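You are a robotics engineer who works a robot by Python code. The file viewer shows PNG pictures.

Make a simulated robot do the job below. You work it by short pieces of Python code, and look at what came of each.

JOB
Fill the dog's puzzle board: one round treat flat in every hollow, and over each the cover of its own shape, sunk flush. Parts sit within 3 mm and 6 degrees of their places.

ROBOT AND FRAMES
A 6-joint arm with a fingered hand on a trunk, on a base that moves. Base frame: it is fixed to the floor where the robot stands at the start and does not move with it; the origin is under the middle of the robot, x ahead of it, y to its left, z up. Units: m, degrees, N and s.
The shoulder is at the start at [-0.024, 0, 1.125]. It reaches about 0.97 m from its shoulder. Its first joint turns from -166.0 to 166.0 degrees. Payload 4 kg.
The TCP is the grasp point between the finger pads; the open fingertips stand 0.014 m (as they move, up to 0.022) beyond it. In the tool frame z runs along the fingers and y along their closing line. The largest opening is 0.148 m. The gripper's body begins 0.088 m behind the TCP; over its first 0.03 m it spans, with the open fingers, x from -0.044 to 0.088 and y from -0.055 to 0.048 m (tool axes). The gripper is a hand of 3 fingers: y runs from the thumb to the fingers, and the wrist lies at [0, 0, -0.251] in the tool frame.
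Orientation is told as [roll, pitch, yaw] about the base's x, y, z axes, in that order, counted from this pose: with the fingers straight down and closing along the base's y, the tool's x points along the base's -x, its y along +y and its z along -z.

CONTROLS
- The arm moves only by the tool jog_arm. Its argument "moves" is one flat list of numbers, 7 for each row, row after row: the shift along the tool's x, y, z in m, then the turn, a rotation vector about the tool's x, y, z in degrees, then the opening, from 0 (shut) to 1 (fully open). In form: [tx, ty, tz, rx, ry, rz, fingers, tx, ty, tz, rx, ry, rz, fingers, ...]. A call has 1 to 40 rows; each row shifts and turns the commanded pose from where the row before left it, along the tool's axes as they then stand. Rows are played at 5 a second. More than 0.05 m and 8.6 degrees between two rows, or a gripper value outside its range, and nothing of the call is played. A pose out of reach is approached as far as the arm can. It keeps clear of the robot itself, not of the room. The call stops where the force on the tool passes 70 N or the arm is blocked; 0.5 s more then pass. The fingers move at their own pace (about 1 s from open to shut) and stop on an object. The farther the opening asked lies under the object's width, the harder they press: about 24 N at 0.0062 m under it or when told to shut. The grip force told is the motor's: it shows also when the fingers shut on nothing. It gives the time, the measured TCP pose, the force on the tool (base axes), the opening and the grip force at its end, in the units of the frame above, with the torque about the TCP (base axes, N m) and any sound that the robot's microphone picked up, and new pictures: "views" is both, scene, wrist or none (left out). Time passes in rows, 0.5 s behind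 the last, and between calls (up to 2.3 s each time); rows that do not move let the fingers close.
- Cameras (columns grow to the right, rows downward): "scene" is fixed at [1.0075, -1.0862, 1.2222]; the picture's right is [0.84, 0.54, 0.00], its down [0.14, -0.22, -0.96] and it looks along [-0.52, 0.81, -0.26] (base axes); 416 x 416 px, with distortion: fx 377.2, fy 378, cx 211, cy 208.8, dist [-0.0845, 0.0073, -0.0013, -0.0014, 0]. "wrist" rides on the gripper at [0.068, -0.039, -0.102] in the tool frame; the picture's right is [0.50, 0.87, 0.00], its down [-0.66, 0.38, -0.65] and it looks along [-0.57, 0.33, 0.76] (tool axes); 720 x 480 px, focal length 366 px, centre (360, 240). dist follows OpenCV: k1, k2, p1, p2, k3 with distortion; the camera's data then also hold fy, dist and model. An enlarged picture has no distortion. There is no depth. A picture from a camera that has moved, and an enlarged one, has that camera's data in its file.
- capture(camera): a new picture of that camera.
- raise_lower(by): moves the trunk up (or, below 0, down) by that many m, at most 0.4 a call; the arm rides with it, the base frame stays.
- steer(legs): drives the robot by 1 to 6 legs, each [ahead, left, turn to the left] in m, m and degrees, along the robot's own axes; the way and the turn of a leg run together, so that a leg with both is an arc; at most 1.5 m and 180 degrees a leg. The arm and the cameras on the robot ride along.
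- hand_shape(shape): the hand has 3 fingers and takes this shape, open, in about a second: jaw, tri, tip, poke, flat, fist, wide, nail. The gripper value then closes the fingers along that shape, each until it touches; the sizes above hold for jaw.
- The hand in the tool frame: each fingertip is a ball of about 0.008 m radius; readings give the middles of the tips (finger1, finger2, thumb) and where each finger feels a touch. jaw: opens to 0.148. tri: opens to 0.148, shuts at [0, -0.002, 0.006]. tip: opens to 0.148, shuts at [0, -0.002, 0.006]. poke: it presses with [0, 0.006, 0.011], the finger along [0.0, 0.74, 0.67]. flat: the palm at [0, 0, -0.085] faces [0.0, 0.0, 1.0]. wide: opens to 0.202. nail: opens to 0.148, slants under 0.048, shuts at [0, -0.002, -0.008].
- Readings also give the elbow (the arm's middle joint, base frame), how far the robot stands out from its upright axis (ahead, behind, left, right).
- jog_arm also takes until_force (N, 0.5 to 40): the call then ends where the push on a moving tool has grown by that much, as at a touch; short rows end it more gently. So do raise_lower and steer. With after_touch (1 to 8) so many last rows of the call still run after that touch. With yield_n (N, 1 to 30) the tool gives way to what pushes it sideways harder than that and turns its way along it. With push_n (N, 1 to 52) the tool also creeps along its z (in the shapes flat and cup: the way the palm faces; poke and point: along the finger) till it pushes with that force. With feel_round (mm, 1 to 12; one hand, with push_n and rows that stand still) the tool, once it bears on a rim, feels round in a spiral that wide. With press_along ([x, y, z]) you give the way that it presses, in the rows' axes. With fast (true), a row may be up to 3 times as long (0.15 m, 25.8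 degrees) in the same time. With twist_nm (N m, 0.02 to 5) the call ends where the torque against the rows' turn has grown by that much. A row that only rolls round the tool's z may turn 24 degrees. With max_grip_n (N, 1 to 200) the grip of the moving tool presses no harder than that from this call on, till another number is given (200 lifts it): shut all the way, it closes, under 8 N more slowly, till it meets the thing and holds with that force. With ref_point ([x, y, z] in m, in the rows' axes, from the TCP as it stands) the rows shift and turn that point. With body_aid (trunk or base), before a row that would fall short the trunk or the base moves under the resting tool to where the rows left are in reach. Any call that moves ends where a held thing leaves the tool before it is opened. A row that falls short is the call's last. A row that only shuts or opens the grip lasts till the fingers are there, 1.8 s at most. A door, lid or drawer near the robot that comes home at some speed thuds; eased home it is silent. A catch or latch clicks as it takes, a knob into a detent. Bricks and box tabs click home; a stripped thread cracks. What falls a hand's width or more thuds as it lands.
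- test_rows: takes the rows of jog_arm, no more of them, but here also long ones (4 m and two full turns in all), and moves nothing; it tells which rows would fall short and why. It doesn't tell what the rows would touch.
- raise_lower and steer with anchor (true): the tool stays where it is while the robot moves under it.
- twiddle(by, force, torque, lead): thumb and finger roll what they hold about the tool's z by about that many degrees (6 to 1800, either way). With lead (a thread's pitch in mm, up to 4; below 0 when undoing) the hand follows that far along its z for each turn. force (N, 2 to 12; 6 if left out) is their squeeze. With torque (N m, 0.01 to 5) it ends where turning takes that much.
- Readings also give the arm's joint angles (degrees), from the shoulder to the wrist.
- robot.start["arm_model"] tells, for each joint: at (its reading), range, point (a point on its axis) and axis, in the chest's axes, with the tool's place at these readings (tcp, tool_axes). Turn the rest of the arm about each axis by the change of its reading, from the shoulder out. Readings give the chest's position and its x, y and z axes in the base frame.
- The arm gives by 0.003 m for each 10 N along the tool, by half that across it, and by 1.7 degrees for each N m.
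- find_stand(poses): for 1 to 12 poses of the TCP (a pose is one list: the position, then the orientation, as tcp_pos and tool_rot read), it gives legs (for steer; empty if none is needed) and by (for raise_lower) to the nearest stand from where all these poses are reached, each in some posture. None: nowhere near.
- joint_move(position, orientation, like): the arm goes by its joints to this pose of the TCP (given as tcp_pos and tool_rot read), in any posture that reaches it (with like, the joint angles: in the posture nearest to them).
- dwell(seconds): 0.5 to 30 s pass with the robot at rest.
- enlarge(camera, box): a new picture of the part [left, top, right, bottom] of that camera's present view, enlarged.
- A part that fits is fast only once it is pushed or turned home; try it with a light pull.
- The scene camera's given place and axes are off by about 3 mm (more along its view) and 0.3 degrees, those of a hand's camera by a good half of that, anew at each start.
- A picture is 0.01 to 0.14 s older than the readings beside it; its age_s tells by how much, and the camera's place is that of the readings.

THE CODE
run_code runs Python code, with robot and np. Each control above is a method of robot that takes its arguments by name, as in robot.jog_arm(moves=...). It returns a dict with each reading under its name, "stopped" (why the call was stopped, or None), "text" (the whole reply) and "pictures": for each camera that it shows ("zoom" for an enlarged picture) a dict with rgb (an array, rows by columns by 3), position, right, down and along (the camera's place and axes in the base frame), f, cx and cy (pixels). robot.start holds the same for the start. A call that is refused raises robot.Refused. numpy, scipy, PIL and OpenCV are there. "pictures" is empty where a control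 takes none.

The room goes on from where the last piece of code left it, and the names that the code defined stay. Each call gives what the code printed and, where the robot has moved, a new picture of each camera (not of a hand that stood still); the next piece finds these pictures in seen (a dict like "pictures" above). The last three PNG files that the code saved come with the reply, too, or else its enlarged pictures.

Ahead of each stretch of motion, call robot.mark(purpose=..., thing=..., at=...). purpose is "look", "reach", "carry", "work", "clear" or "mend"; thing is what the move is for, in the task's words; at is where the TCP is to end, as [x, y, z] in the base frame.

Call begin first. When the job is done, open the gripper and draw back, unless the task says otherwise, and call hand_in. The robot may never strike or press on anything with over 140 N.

Request:
begin()

```text
The code runs in /workdir/runs/start0.
t: 0.0
tcp_pos: [0.2801, -0.202, 1.1209]
tool_rot: [0.1, 0.1, 0.0]
wrist_force: [-0.4, -0.5, 0.3]
wrist_torque: [0.04, 0.0, -0.02]
opening: 0.1481
finger_force: 0.0
shape: jaw
fingertips: [[0.0714, 0.0405, 0.0062], [-0.0699, 0.0412, 0.0062], [0.0003, -0.0818, 0.0063]]
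joint angles: [37.1, -5.6, 0.0, 117.2, 5.2, 62.4, -129.2]
elbow: [0.0248, -0.003, 1.4976]
trunk travel left (down, up): [-0.275, 0.042]
robot x, y, heading: [0.0004, 0.0014, -0.2]
stands out: [0.362, 0.278, 0.364, 0.294]
chest position: [-0.0543, 0.0003, 1.1292]
chest axes: [[0.9912, 0.0, -0.1322], [0.0, 1.0, 0.0], [0.1322, 0.0, 0.9912]]
at 0 s; pictures: scene, wrist
```

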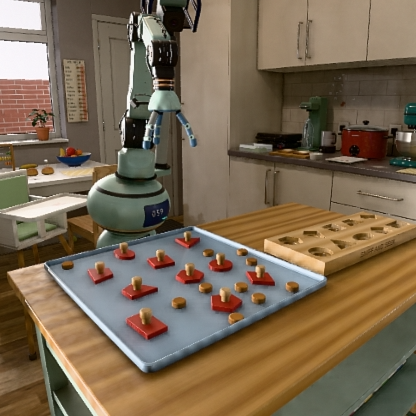

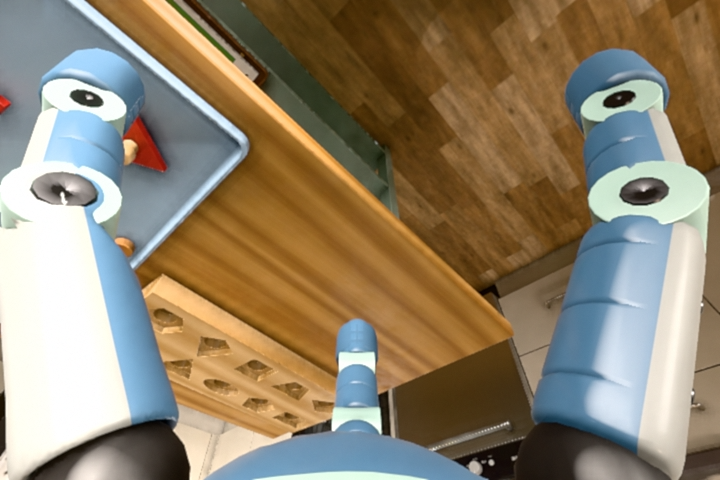

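```python
import json
from PIL import Image
print({k:(v if k not in('pictures',) else '') for k,v in robot.start.items()})
for c,p in robot.start['pictures'].items():
    print(c,{k:v for k,v in p.items() if k!='rgb'})
a=robot.enlarge(camera='scene',box=[30,210,200,380])
b=robot.enlarge(camera='scene',box=[165,205,335,375])
c=robot.enlarge(camera='scene',box=[256,160,416,320])
print({k:(v if k!='rgb' else v.shape) for k,v in a['pictures']['zoom'].items()})
```

```text
{'stopped': None, 'text': 't: 0.0\ntcp_pos: [0.2801, -0.202, 1.1209]\ntool_rot: [0.1, 0.1, 0.0]\nwrist_force: [-0.4, -0.5, 0.3]\nwrist_torque: [0.04, 0.0, -0.02]\nopening: 0.1481\nfinger_force: 0.0\nshape: jaw\nfingertips: [[0.0714, 0.0405, 0.0062], [-0.0699, 0.0412, 0.0062], [0.0003, -0.0818, 0.0063]]\njoint angles: [37.1, -5.6, 0.0, 117.2, 5.2, 62.4, -129.2]\nelbow: [0.0248, -0.003, 1.4976]\ntrunk travel left (down, up): [-0.275, 0.042]\nrobot x, y, heading: [0.0004, 0.0014, -0.2]\nstands out: [0.362, 0.278, 0.364, 0.294]\nchest position: [-0.0543, 0.0003, 1.1292]\nchest axes: [[0.9912, 0.0, -0.1322], [0.0, 1.0, 0.0], [0.1322, 0.0, 0.9912]]', 't': 0.0, 'tcp_pos': [0.2801, -0.202, 1.1209], 'tool_rot': [0.1, 0.1, 0.0], 'wrist_force': [-0.4, -0.5, 0.3], 'wrist_torque': [0.04, 0.0, -0.02], 'opening': 0.1481, 'finger_force': 0.0, 'shape': 'jaw', 'fingertips': [[0.0714, 0.0405, 0.0062], [-0.0699, 0.0412, 0.0062], [0.0003, -0.0818, 0.0063]], 'joint angles': [37.1, -5.6, 0.0, 117.2, 5.2, 62.4, -129.2], 'elbow': [0.0248, -0.003, 1.4976], 'trunk travel left (down, up)': [-0.275, 0.042], 'robot x, y, heading': [0.0004, 0.0014, -0.2], 'stands out': [0.362, 0.278, 0.364, 0.294], 'chest position': [-0.0543, 0.0003, 1.1292], 'chest axes': [[0.9912, 0.0, -0.1322], [0.0, 1.0, 0.0], [0.1322, 0.0, 0.9912]], 'pictures': '',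 'arm_model': {'at': [37.07, -5.58, 0.0, 117.16, 5.17, 62.42, -129.22], 'range': [[-164.0, 164.0], [-84.0, 118.0], [0.0, 0.0], [2.0, 147.0], [-164.0, 164.0], [-115.0, 115.0], [-172.0, 172.0]], 'point': [[0.03, 0.0, -0.1675], [0.03, 0.0, 0.0], [0.0213, 0.0066, 0.1118], [0.0312, -0.0009, 0.3763], [0.1244, -0.0713, 0.371], [0.2987, -0.203, 0.2845], [0.308, -0.203, 0.2152]], 'axis': [[0.0, 0.0, -1.0], [0.6028, 0.7979, 0.0], [0.0, 0.0, 0.0], [0.6028, 0.7979, 0.0], [0.742, -0.5605, -0.3679], [0.6268, 0.7747, 0.0838], [0.1326, -0.0001, -0.9912]], 'slides': [False, False, False, False, False, False, False], 'tcp': [0.332, -0.203, 0.0361], 'tool_axes': [[-0.9912, 0.0, -0.1326], [0.0, 1.0, -0.0001], [0.1326, -0.0001, -0.9912]]}}
scene {'position': array([ 1.0075, -1.0862,  1.2222]), 'right': array([0.8427, 0.5383, 0.    ]), 'down': array([ 0.1412, -0.2211, -0.965 ]), 'along': array([-0.5195,  0.8132, -0.2624]), 'f': 377.2, 'cx': 211.0, 'cy': 208.8, 'fy': 378.0, 'dist': array([-0.0845,  0.0073, -0.0013, -0.0014,  0.    ]), 'model': 'radial', 'age_s': 0.06}
wrist {'position': array([ 0.2114, -0.2427,  1.2233]), 'right': array([-4.991e-01,  8.665e-01, -6.000e-04]), 'down': array([0.6554, 0.378 , 0.6538]), 'along': array([ 0.5668,  0.326 , -0.7566]), 'f': 366.1, 'cx': 360.0, 'cy': 240.0, 'age_s': 0.023}
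{'position': array([ 1.0075, -1.0862,  1.2222]), 'right': array([0.8427, 0.5383, 0.    ]), 'down': array([ 0.1412, -0.2211, -0.965 ]), 'along': array([-0.5195,  0.8132, -0.2624]), 'f': 887.2, 'cx': 441.7, 'cy': -2.7, 'age_s': 0.06, 'rgb': (416, 416, 3)}
at 0 s; pictures: 002_zoom.png, 003_zoom.png, 004_zoom.png
```

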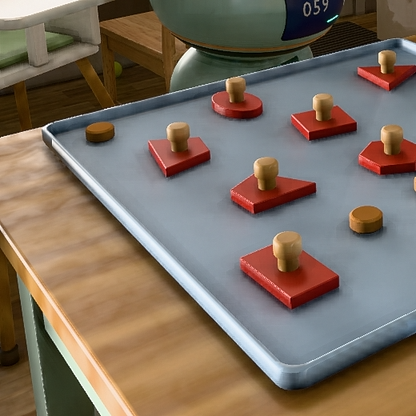

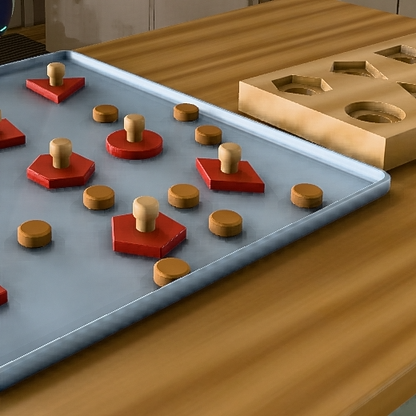

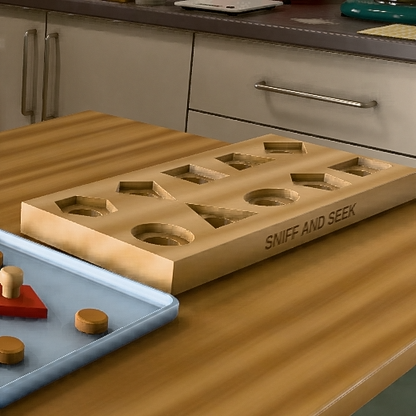

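```python
import cv2
def big(cam,box,name,scale=2):
    r=robot.enlarge(camera=cam,box=box)['pictures']['zoom']
    im=cv2.resize(r['rgb'],None,fx=scale,fy=scale,interpolation=cv2.INTER_CUBIC)
    Image.fromarray(im).save(name)
    return r
z1=big('scene',[260,205,345,290],'a.png')
z2=big('scene',[331,190,416,275],'b.png')
z3=big('wrist',[90,240,360,440],'c.png',1.5)
print(z3['rgb'].shape)
```

```text
(480, 720, 3)
at 0 s; pictures: a.png, b.png, c.png
```

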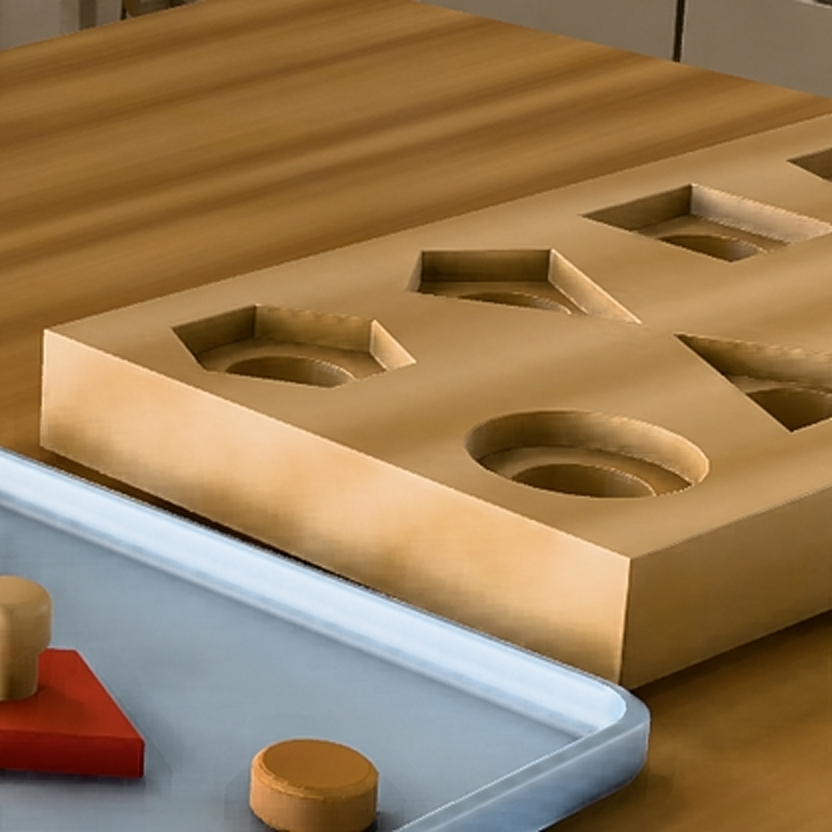

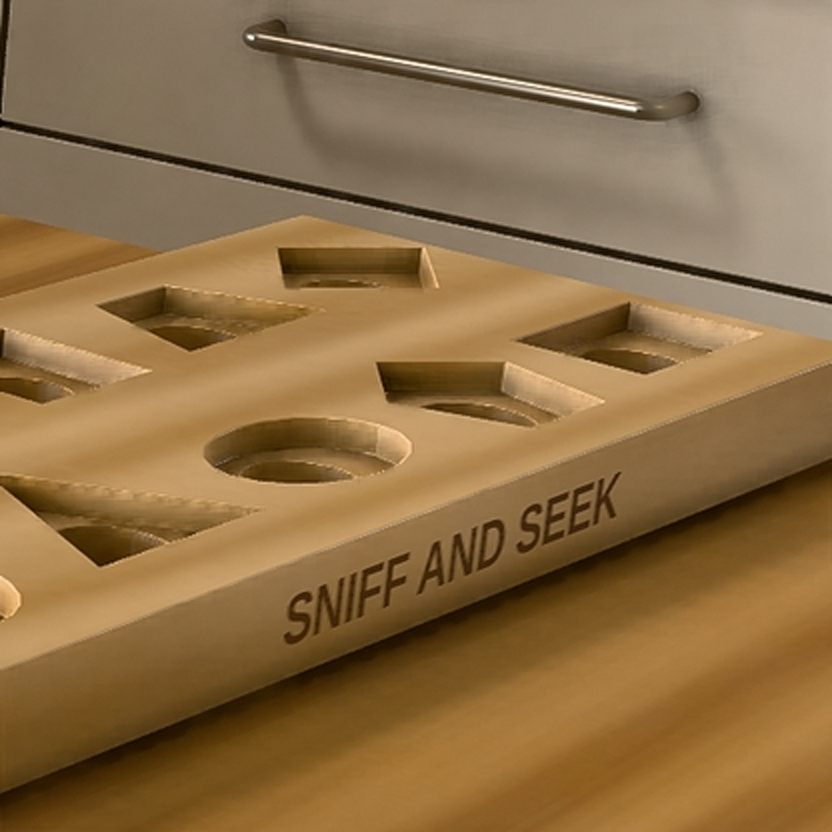

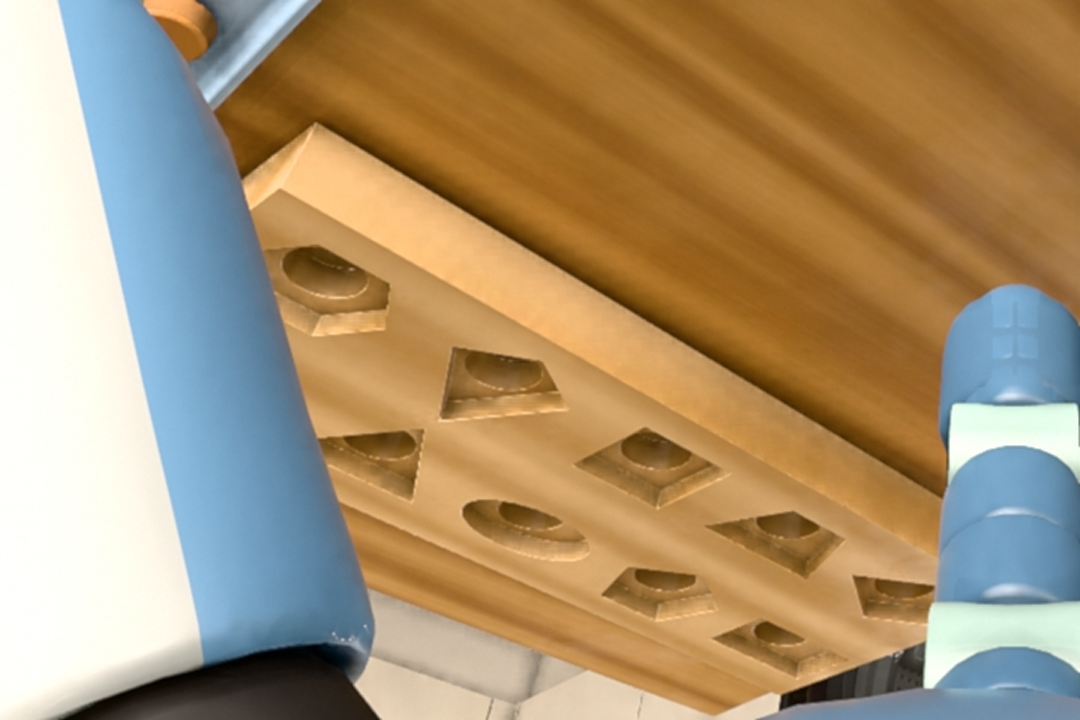

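```python
def ray(p,u,v):
    x=(u-p['cx'])/p['f']; y=(v-p['cy'])/p.get('fy',p['f'])
    if 'dist' in p:
        K=np.array([[p['f'],0,p['cx']],[0,p['fy'],p['cy']],[0,0,1]])
        x,y=cv2.undistortPoints(np.array([[[u,v]]],float),K,np.array(p['dist']))[0,0]
    d=np.array(p['along'])+x*np.array(p['right'])+y*np.array(p['down'])
    return np.array(p['position']),d/np.linalg.norm(d)
def onz(p,u,v,z):
    o,d=ray(p,u,v); return o+d*(z-o[2])/d[2]
def tri(rs):
    A=np.zeros((3,3));b=np.zeros(3)
    for o,d in rs:
        M=np.eye(3)-np.outer(d,d);A+=M;b+=M@o
    x=np.linalg.solve(A,b)
    return x,[np.linalg.norm((np.eye(3)-np.outer(d,d))@(x-o)) for o,d in rs]
def proj(p,P):
    P=np.asarray(P,float);q=P-np.array(p['position'])
    zc=q@np.array(p['along'])
    x=q@np.array(p['right'])/zc;y=q@np.array(p['down'])/zc
    if 'dist' in p:
        k1,k2,p1,p2,k3=p['dist'];r2=x*x+y*y;g=1+k1*r2+k2*r2**2
        x,y=x*g+2*p1*x*y+p2*(r2+2*x*x),y*g+p1*(r2+2*y*y)+2*p2*x*y
    return np.stack([p['cx']+p['f']*x,p['cy']+p.get('fy',p['f'])*y],-1)
np.set_printoptions(precision=4,suppress=True,linewidth=160)
pairs=[((z1,45/2,331/2),(z3,281/1.5,189/1.5)),((z1,41/2,446/2),(z3,316/1.5,123/1.5)),
((z1,641/2,323/2),(z3,439/1.5,420/1.5)),((z1,421/2,250/2),(z3,543/1.5,361/1.5)),((z1,551/2,249/2),(z3,568/1.5,410/1.5)),
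((z1,582/2,216/2),(z3,646/1.5,428/1.5)),((z1,692/2,184/2),(z3,727/1.5,472/1.5)),((z1,677/2,335/2),(z3,424/1.5,429/1.5)),
((z2,151/2,371/2),(z3,659/1.5,508/1.5)),((z2,325/2,310/2),(z3,808/1.5,577/1.5))]
for a,b in pairs: print(tri([ray(*a),ray(*b)]))
```

```text
(array([ 0.6548, -0.2939,  0.9125]), [np.float64(0.0006536166968978166), np.float64(0.000653616696897966)])
(array([ 0.6545, -0.2941,  0.8811]), [np.float64(0.0012350802220470684), np.float64(0.0012350802220469066)])
(array([ 0.7799, -0.2078,  0.9123]), [np.float64(0.0011212733118680853), np.float64(0.001121273311867889)])
(array([ 0.7134, -0.1818,  0.9125]), [np.float64(0.0010434465031137151), np.float64(0.0010434465031138622)])
(array([ 0.7429, -0.1623,  0.9128]), [np.float64(0.0007624312487403248), np.float64(0.0007624312487404796)])
(array([ 0.7409, -0.1284,  0.9124]), [np.float64(0.0009656274014099385), np.float64(0.0009656274014099876)])
(array([ 0.7587, -0.0839,  0.9124]), [np.float64(0.0014925296421601153), np.float64(0.00149252964216027)])
(array([ 0.7901, -0.2118,  0.9124]), [np.float64(0.0010209375326357547), np.float64(0.0010209375326358273)])
(array([ 0.8048, -0.0998,  0.9121]), [np.float64(0.0010178490073171945), np.float64(0.001017849007317191)])
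(array([ 0.8347, -0.0107,  0.9117]), [np.float64(0.0013342511308023228), np.float64(0.0013342511308022946)])
at 0 s; pictures: none, as the robot has not moved
```

```python
def tiles(cam,box,step):
    out=[]
    l,t,r,b=box
    sx,sy=step
    nx=int(np.ceil((r-l)/(sx*0.9)));ny=int(np.ceil((b-t)/(sy*0.9)))
    for y in np.linspace(t,b-sy,ny):
        for x in np.linspace(l,r-sx,nx):
            out.append(robot.enlarge(camera=cam,box=[int(x),int(y),int(x)+sx,int(y)+sy])['pictures']['zoom'])
    return out
def ortho(pics,xr,yr,z,res=0.0005):
    # image: up = +x, left=+y
    xs=np.arange(xr[1],xr[0],-res); ys=np.arange(yr[1],yr[0],-res)
    X,Y=np.meshgrid(xs,ys,indexing='ij')
    P=np.stack([X,Y,np.full_like(X,z)],-1)
    acc=np.zeros(X.shape+(3,));best=np.zeros(X.shape)
    for p in pics:
        uv=proj(p,P).astype(np.float32)
        h,w=p['rgb'].shape[:2]
        m=np.minimum(np.minimum(uv[...,0],w-uv[...,0]),np.minimum(uv[...,1],h-uv[...,1]))
        m[((P-np.array(p['position']))@np.array(p['along']))<=0]=-1
        im=cv2.remap(p['rgb'],uv[...,0]-0.5,uv[...,1]-0.5,cv2.INTER_CUBIC)
        k=m>best
        acc[k]=im[k];best[k]=m[k]
    return acc.astype(np.uint8)
def grid(im,xr,yr,res,st=0.05):
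    im=im.copy()
    for x in np.arange(np.ceil(xr[0]/st)*st,xr[1],st):
        r=int(round((xr[1]-x)/res)); cv2.line(im,(0,r),(12,r),(0,0,255),1); cv2.putText(im,'%.2f'%x,(12,r+4),0,0.4,(0,0,255),1)
    for y in np.arange(np.ceil(yr[0]/st)*st,yr[1],st):
        c=int(round((yr[1]-y)/res)); cv2.line(im,(c,0),(c,12),(0,0,255),1); cv2.putText(im,'%.2f'%y,(c-18,24),0,0.4,(0,0,255),1)
    return im
TB=tiles('scene',[256,200,416,285],(69,69))
TT=tiles('scene',[35,218,335,380],(69,69))
print(len(TB),len(TT))
xr=(0.62,1.0);yr=(-0.42,0.14)
Image.fromarray(grid(ortho(TB,xr,yr,0.9124),xr,yr,0.0005)).save('a.png')
xr=(0.3,0.92);yr=(-0.85,-0.25)
Image.fromarray(grid(ortho(TT,xr,yr,0.895,0.0006),xr,yr,0.0006)).save('b.png')
```

```text
6 15
at 0 s; pictures: a.png, b.png
```

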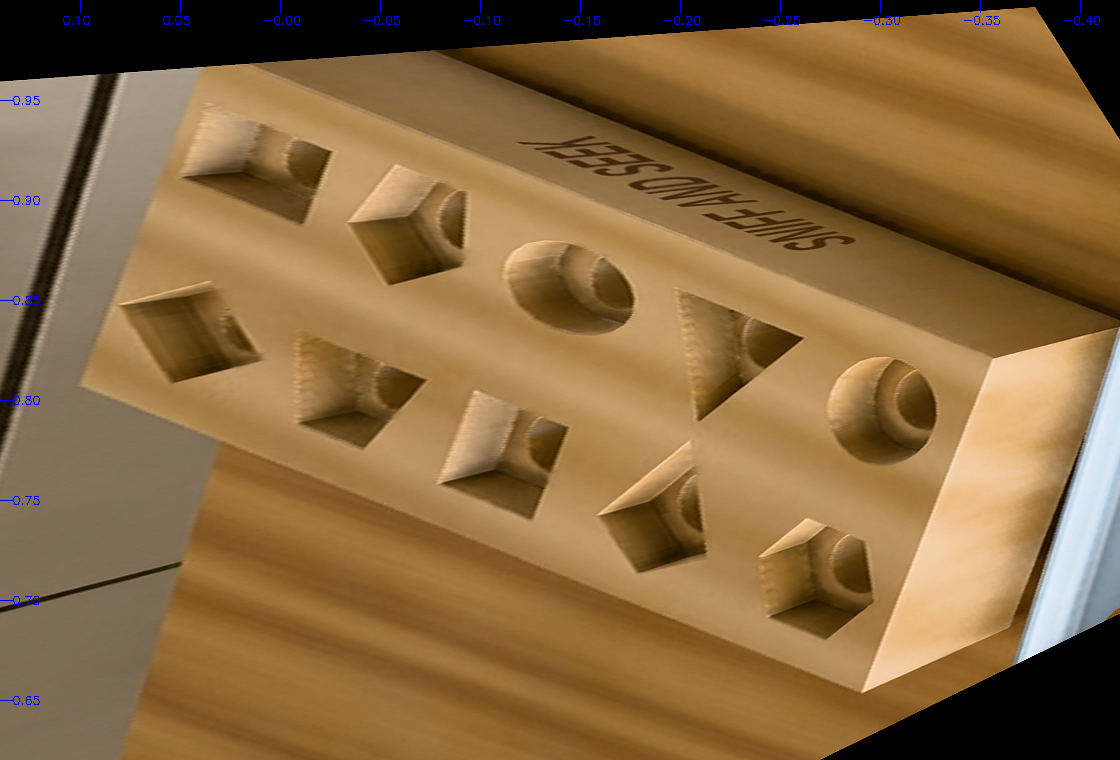

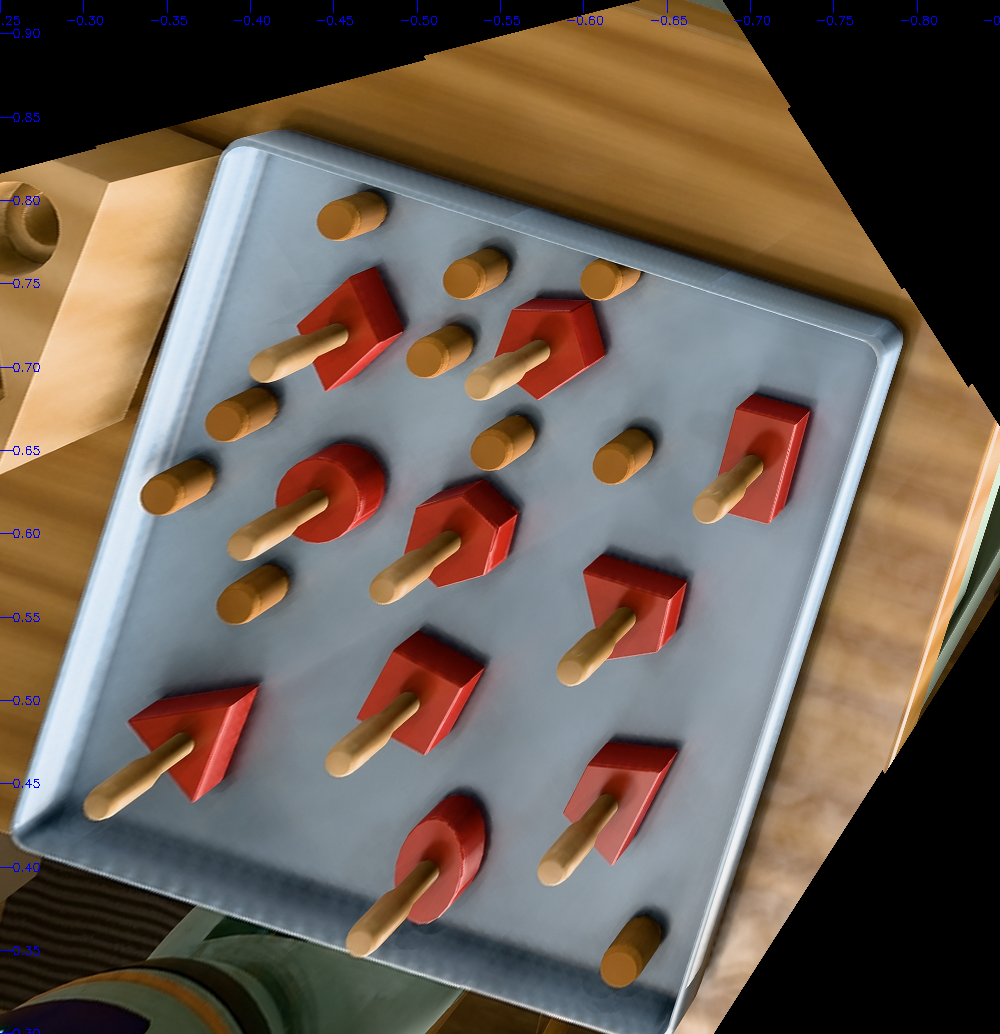

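```python
z4=big('scene',[190,262,259,331],'a.png',2.5)
z5=big('scene',[112,286,181,355],'b.png',2.5)
z6=big('scene',[272,215,341,284],'c.png',2.5)
```

```text
at 0 s; pictures: a.png, b.png, c.png
```

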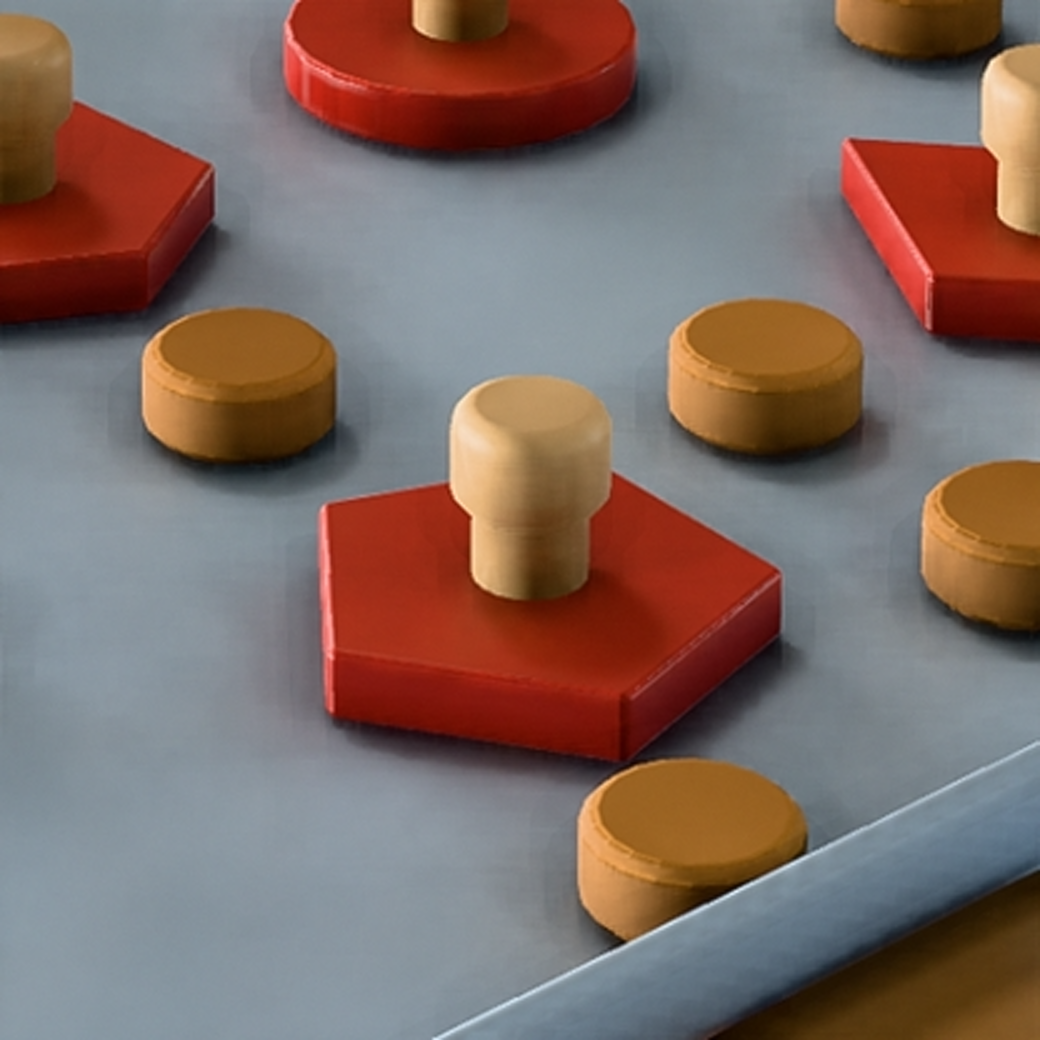

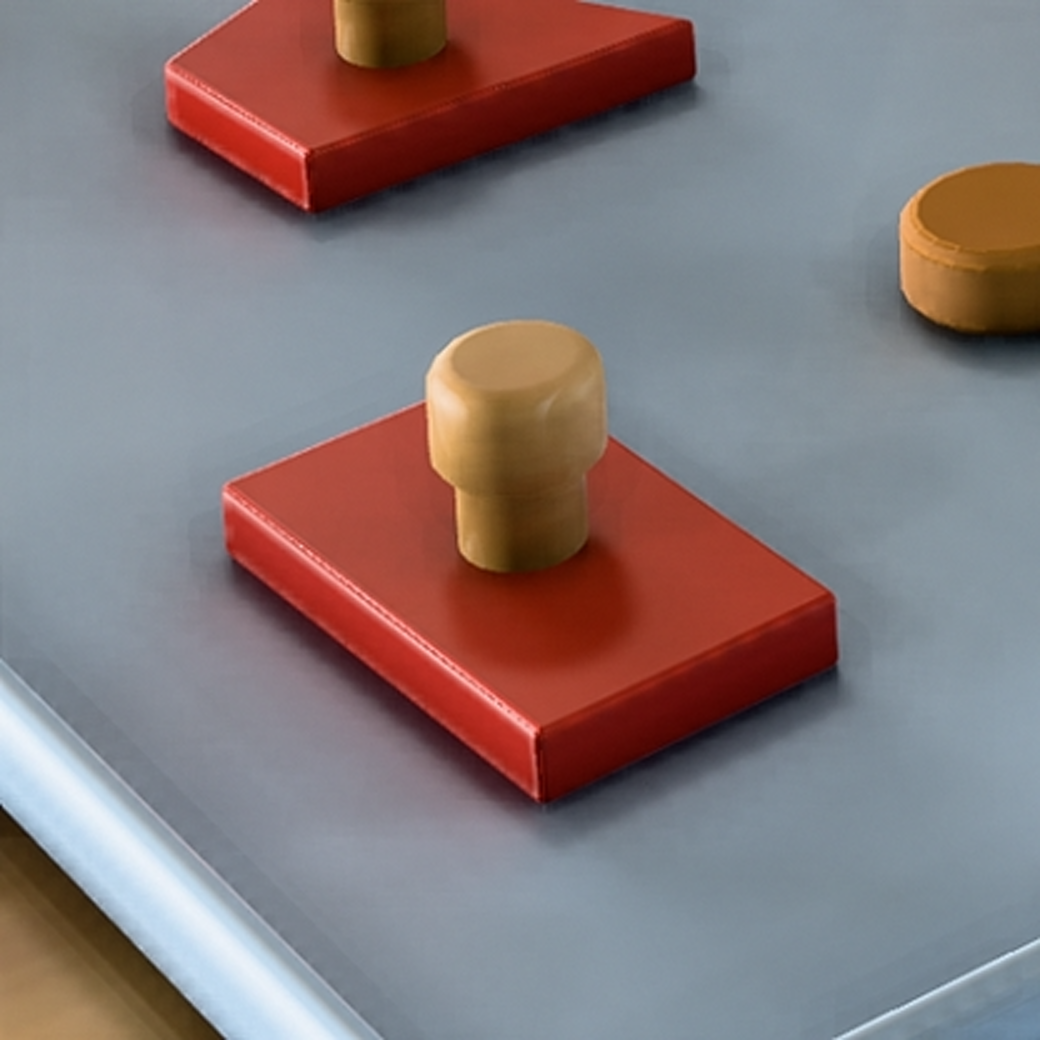

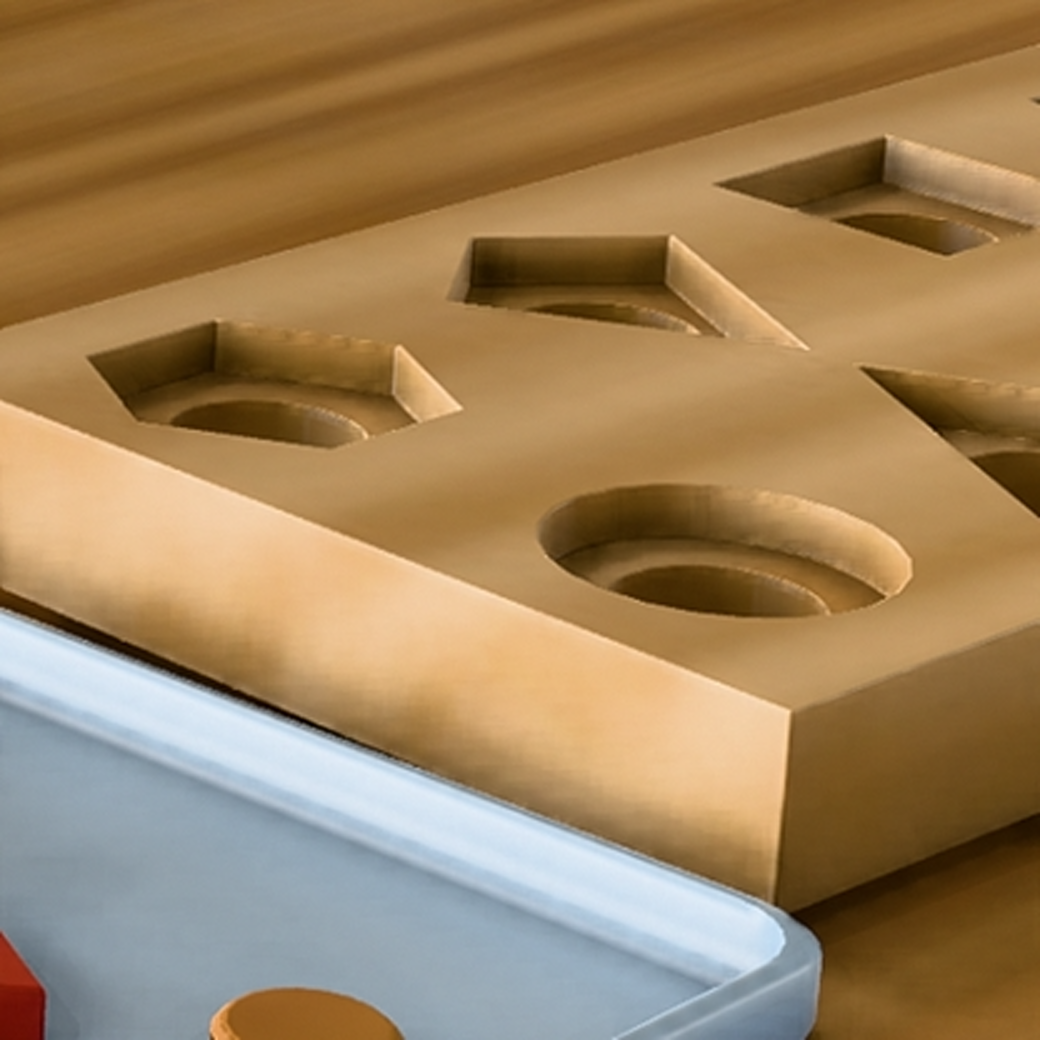

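```python
z7=big('wrist',[100,100,220,180],'a.png',1.5)
z8=big('scene',[152,218,221,287],'b.png',2.5)
def height(p,uvb,uvt,zb):
    B=onz(p,*uvb,zb);o,d=ray(p,*uvt)
    t=((B-o)[:2]@d[:2])/(d[:2]@d[:2]); return (o+t*d)[2]-zb
s=2.5
print('cover thick',height(z4,(622/s,762/s),(622/s,694/s),0.885),height(z5,(543/s,803/s),(540/s,730/s),0.885))
T=onz(z6,888/s,135/s,0.9124);print('recess depth',height(z6,(888/s,135/s),(885/s,184/s),0.9124),height(z6,(669/s,235/s),(665/s,283/s),0.9124))
print('board',height(z6,(791/s,711/s),(776/s,905/s),0.9124))
# treat
L=onz(z4,142/s,372/s,0.893);R=onz(z4,337/s,360/s,0.893);print('treat d',np.linalg.norm(L-R))
print('treat h',height(z4,(240/s,463/s),(240/s,400/s),0.885))
L=onz(z4,450/s,450/s,0.915);R=onz(z4,612/s,450/s,0.915);print('knob d',np.linalg.norm(L-R))
L=onz(z4,471/s,570/s,0.895);R=onz(z4,589/s,570/s,0.895);print('stem d',np.linalg.norm(L-R))
print('knob h',height(z4,(530/s,570/s),(530/s,403/s),0.895))
print('head bottom',height(z4,(530/s,570/s),(530/s,487/s),0.895))
w0=robot.start['pictures']['wrist'];s0=robot.start['pictures']['scene']
for uv in [(170,0),(400,222),(513,333),(390,388)]: print(onz(w0,*uv,0.881))
for uv in [(8,273),(95,415),(298,204)]: print(onz(s0,*uv,0.881))
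xr=(0.68,0.86);yr=(-0.36,-0.14)
Image.fromarray(grid(ortho(TB,xr,yr,0.9024,0.0002),xr,yr,0.0002,0.01)).save('c.png')
```

```text
cover thick 0.00864764733971668 0.008497891447132533
recess depth -0.009562559796996717 -0.008924673310441444
board -0.029474048663111208
treat d 0.025077489912340024
treat h 0.008746400237619412
knob d 0.0187158932721436
stem d 0.01391412112644372
knob h 0.021659423896627117
head bottom 0.010811714890076818
[ 0.3258 -0.35    0.881 ]
[ 0.4197 -0.0682  0.881 ]
[0.5154 0.2116 0.881 ]
[0.7612 0.1396 0.881 ]
[ 0.2477 -0.7086  0.881 ]
[ 0.7088 -0.868   0.881 ]
[0.563  0.1971 0.881 ]
at 0 s; pictures: a.png, b.png, c.png
```

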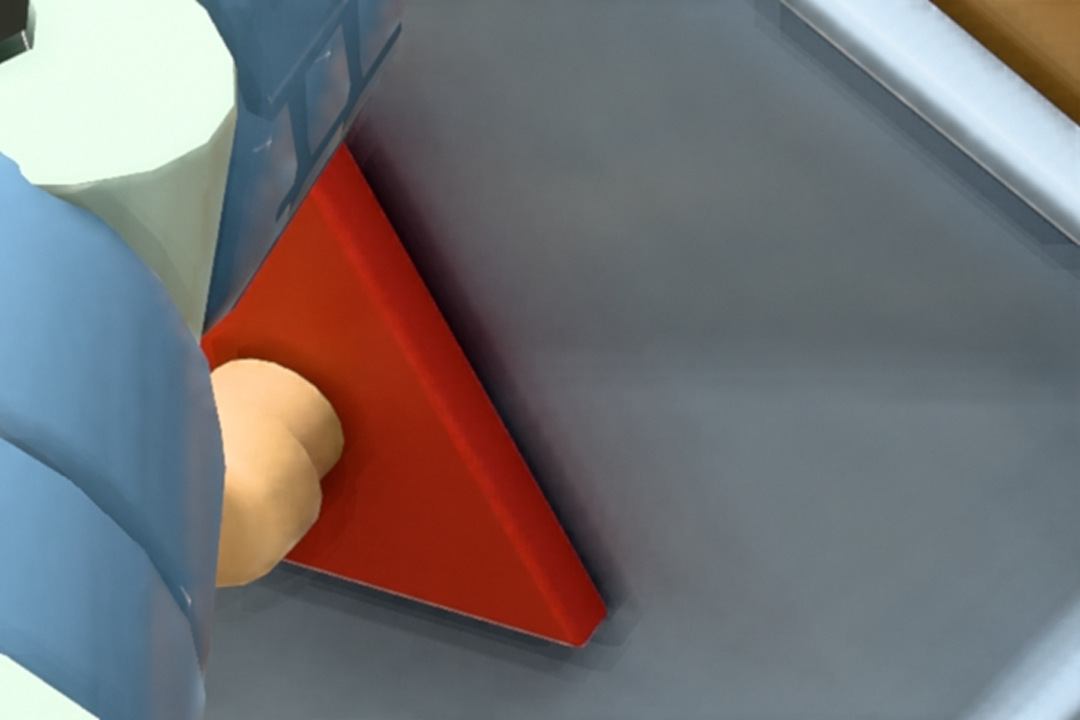

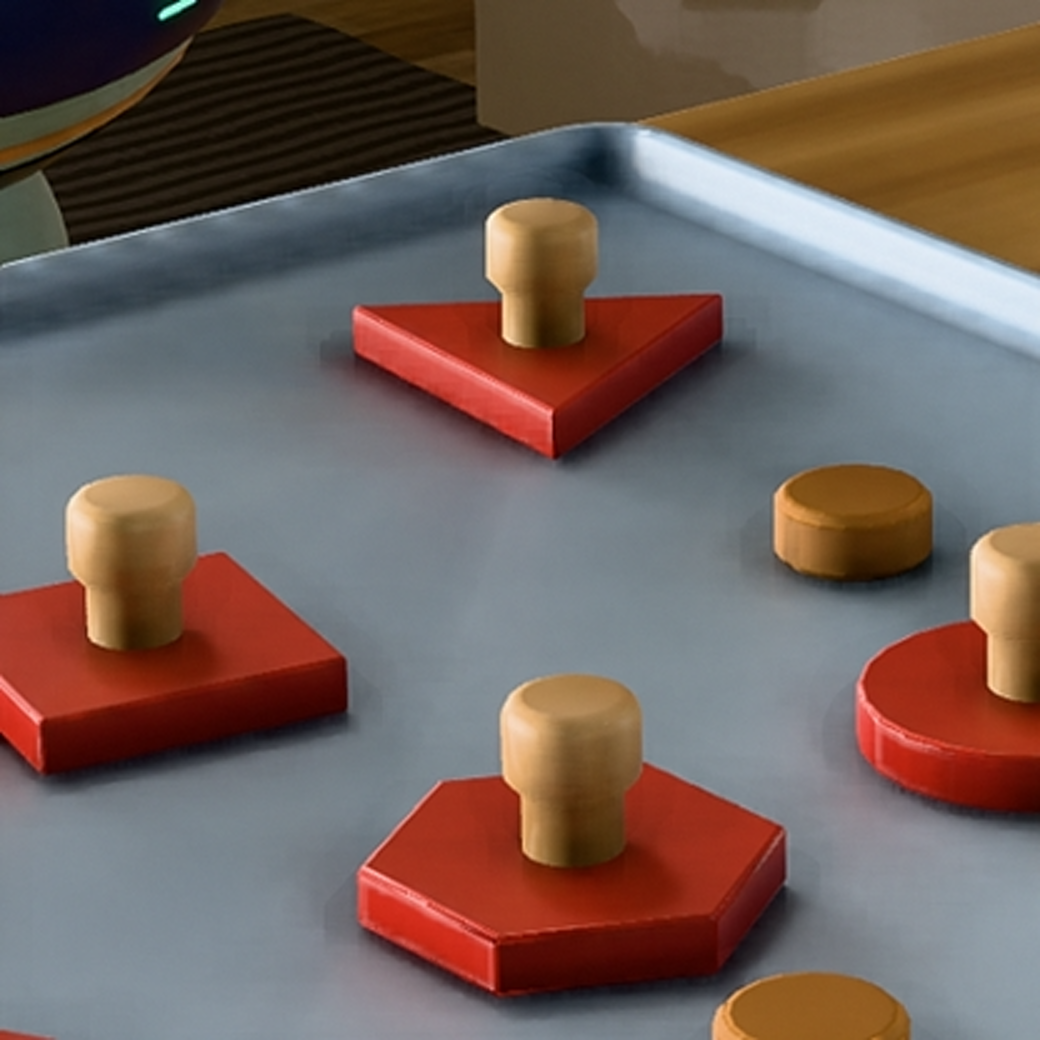

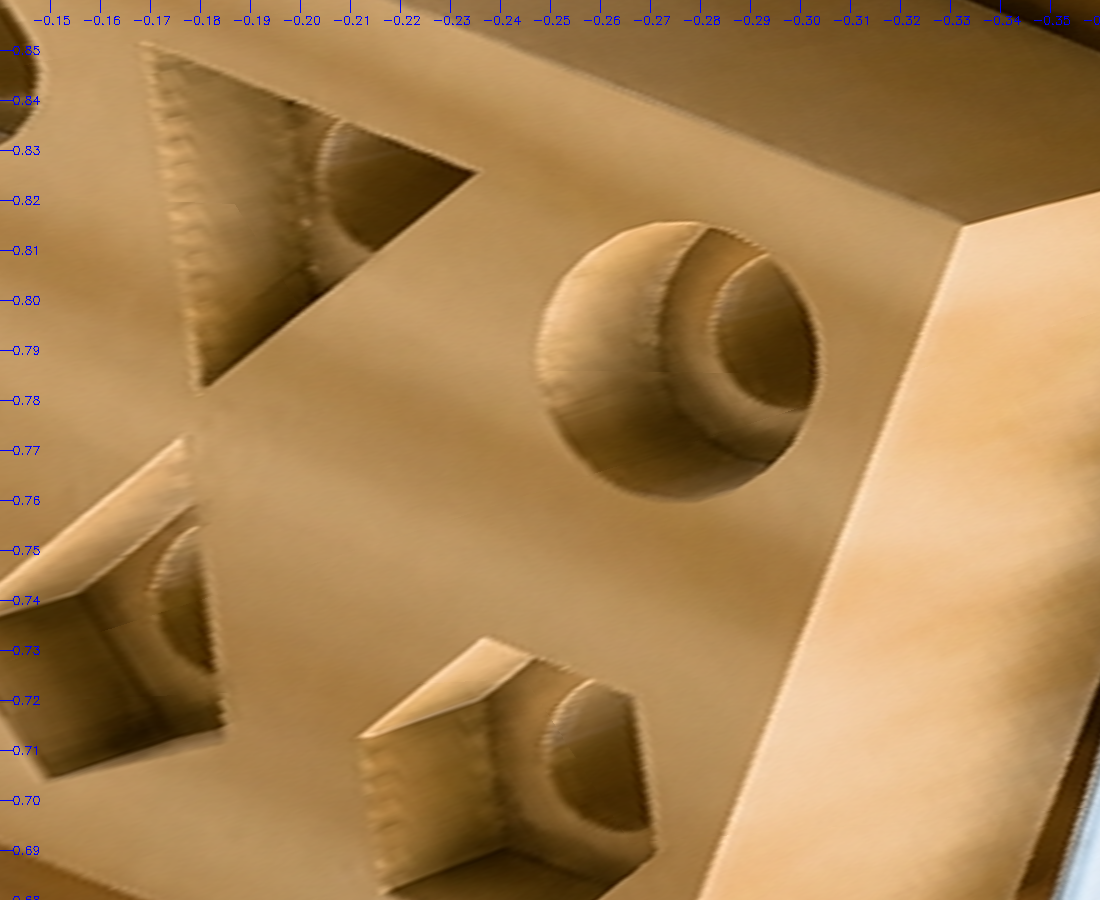

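```python
print(tri([ray(z7,581/1.5,647/1.5),ray(z8,721/2.5,294/2.5)]))
print(tri([ray(z7,607/1.5,612/1.5),ray(z8,722/2.5,336/2.5)]))
poses=[[0.92,0.01,0.93,0,0,0],[0.835,0.045,0.93,0,0,0],[0.79,-0.455,0.90,0,0,0],[0.75,-0.61,0.9,0,0,0],[0.64,-0.71,0.91,0,0,0],[0.345,-0.625,0.9,0,0,0],[0.47,-0.36,0.91,0,0,0],[0.92,0.01,1.0,0,0,0]]
r=robot.find_stand(poses=poses);print(r['text'])
for ps in [poses[:2],poses[2:7],[poses[0],poses[2]]]:
    print(robot.find_stand(poses=ps)['text'])
Image.fromarray(cv2.resize(robot.enlarge(camera='scene',box=[0,0,260,260])['pictures']['zoom']['rgb'],None,fx=2,fy=2,interpolation=cv2.INTER_CUBIC)).save('a.png')
```

```text
(array([ 0.4819, -0.3202,  0.8913]), [np.float64(0.0015014829561687212), np.float64(0.0015014829561686065)])
(array([ 0.4819, -0.3202,  0.8835]), [np.float64(0.0016173717969543476), np.float64(0.0016173717969542776)])
legs: None
by: None
legs: [[0.375, 0.15, 0.0]]
by: 0.0
legs: [[0.225, -0.3, 0.0]]
by: 0.0
legs: [[0.3, -0.15, 0.0]]
by: 0.0
at 0 s; pictures: scene, wrist, a.png
```

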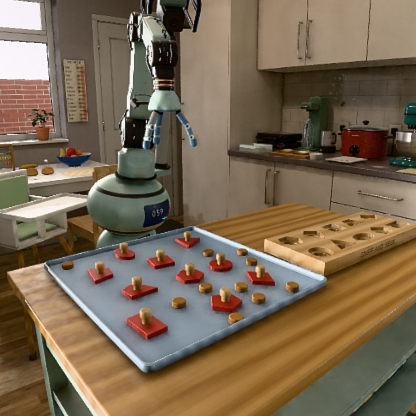

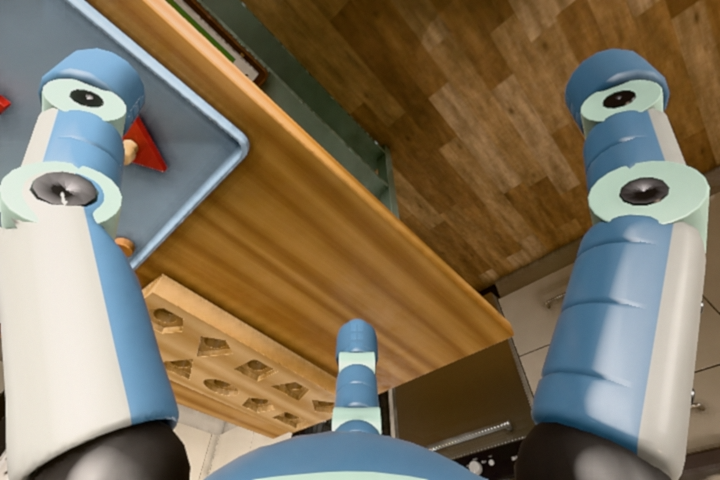

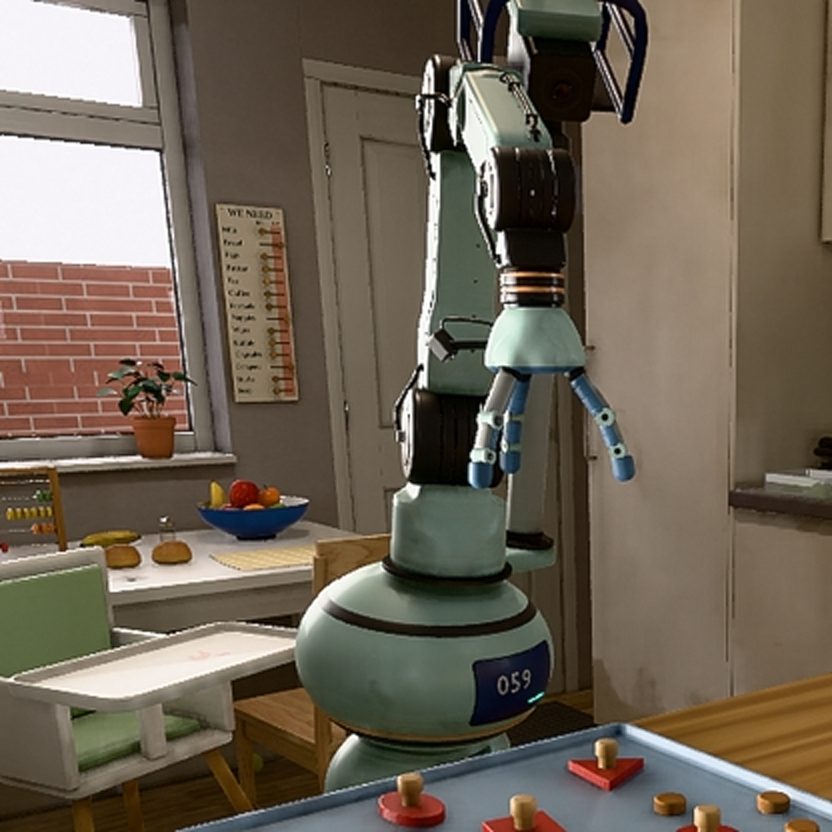

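```python
for x in [0.64,0.66,0.68,0.70,0.72,0.75,0.8,0.85]:
    print(x,robot.find_stand(poses=[[x,0,0.9,0,0,0]])['text'].replace('\n',' '))
from scipy.spatial.transform import Rotation as Rot
R0=np.diag([-1.,1,-1])
def Rof(rpy): return Rot.from_euler('xyz',rpy,degrees=True).as_matrix()@R0
for x in [0.68,0.70,0.72,0.76,0.8,0.9]:
    d=Rof(robot.start['tool_rot']).T@(np.array([x,0,0.9])-robot.start['tcp_pos'])
    print(x,robot.test_rows(moves=[*d,0,0,0,1])['text'])
U=np.array([0.9475,-0.32]);V=np.array([0.32,0.9475])
def uv(P): return np.array([P[:2]@U,P[:2]@V])
for q in [(283,415),(415,303),(8,273),(95,415),(298,204),(340,214)]:
    P=onz(s0,*q,0.881);print(q,P,uv(P))
xr=(-0.6,1.6);yr=(-1.3,1.2)
Image.fromarray(grid(ortho([s0,w0],xr,yr,0.881,0.0025),xr,yr,0.0025,0.2)).save('a.png')
Image.fromarray(grid(ortho([w0],xr,yr,0.0,0.0025),xr,yr,0.0025,0.2)).save('b.png')
z9=big('wrist',[150,0,510,240],'c.png',1.5)
```

```text
0.64 legs: [[0.15, 0.0, 0.0]] by: 0.0
0.66 legs: [[0.15, 0.0, 0.0]] by: 0.0
0.68 legs: [[0.15, 0.0, 0.0]] by: 0.0
0.7 legs: [[0.15, 0.0, 0.0]] by: 0.0
0.72 legs: [[0.225, 0.0, 0.0]] by: 0.0
0.75 legs: [[0.225, 0.0, 0.0]] by: 0.0
0.8 legs: [[0.3, 0.0, 0.0]] by: 0.0
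0.85 legs: [[0.3, 0.0, 0.0]] by: 0.0
0.68 every row is in reach
fingertips at the last pose, as now bent (base frame): [[0.609, 0.04, 0.895], [0.751, 0.04, 0.895], [0.68, -0.083, 0.895]]
0.7 every row is in reach
fingertips at the last pose, as now bent (base frame): [[0.629, 0.04, 0.895], [0.771, 0.04, 0.895], [0.7, -0.083, 0.895]]
0.72 would fall short: row 1 (row 1: the arm is stretched; short by 0.025 m and 0.0 degrees; no clear posture reaches the last pose from here; it does with the base 0.1 m ahead and 0.0 to the left; it does with the tool turned by [21.0, -21.0, 0.0] degrees about the base axes; with body_aid the robot looks for a place from which the rows are in reach)
fingertips at the last pose, as now bent (base frame): [[0.649, 0.04, 0.895], [0.791, 0.04, 0.895], [0.72, -0.083, 0.895]]
0.76 would fall short: row 1 (row 1: the arm is stretched; short by 0.073 m and 0.0 degrees; no clear posture reaches the last pose from here; it does with the base 0.2 m ahead and 0.0 to the left; it does with the tool turned by [0.0, -30.0, 0.0] degrees about the base axes; with body_aid the robot looks for a place from which the rows are in reach)
fingertips at the last pose, as now bent (base frame): [[0.689, 0.04, 0.895], [0.831, 0.04, 0.895], [0.76, -0.083, 0.895]]
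0.8 would fall short: row 1 (row 1: the arm is stretched; short by 0.12 m and 0.0 degrees; no clear posture reaches the last pose from here; it does with the base 0.2 m ahead and 0.0 to the left; with body_aid the robot looks for a place from which the rows are in reach)
fingertips at the last pose, as now bent (base frame): [[0.729, 0.04, 0.895], [0.871, 0.04, 0.895], [0.8, -0.083, 0.895]]
0.9 would fall short: row 1 (row 1: the arm is stretched; short by 0.233 m and 0.0 degrees; no clear posture reaches the last pose from here; it does with the base 0.3 m ahead and 0.0 to the left; with body_aid the robot looks for a place from which the rows are in reach)
fingertips at the last pose, as now bent (base frame): [[0.829, 0.04, 0.895], [0.971, 0.04, 0.895], [0.9, -0.083, 0.895]]
(283, 415) [ 0.8918 -0.7498  0.881 ] [ 1.0849 -0.4251]
(415, 303) [ 1.0001 -0.381   0.881 ] [ 1.0695 -0.041 ]
(8, 273) [ 0.2477 -0.7086  0.881 ] [ 0.4614 -0.5921]
(95, 415) [ 0.7088 -0.868   0.881 ] [ 0.9494 -0.5956]
(298, 204) [0.563  0.1971 0.881 ] [0.4704 0.3669]
(340, 214) [0.7281 0.1456 0.881 ] [0.6433 0.371 ]
at 0 s; pictures: scene, wrist, a.png, b.png, c.png
```

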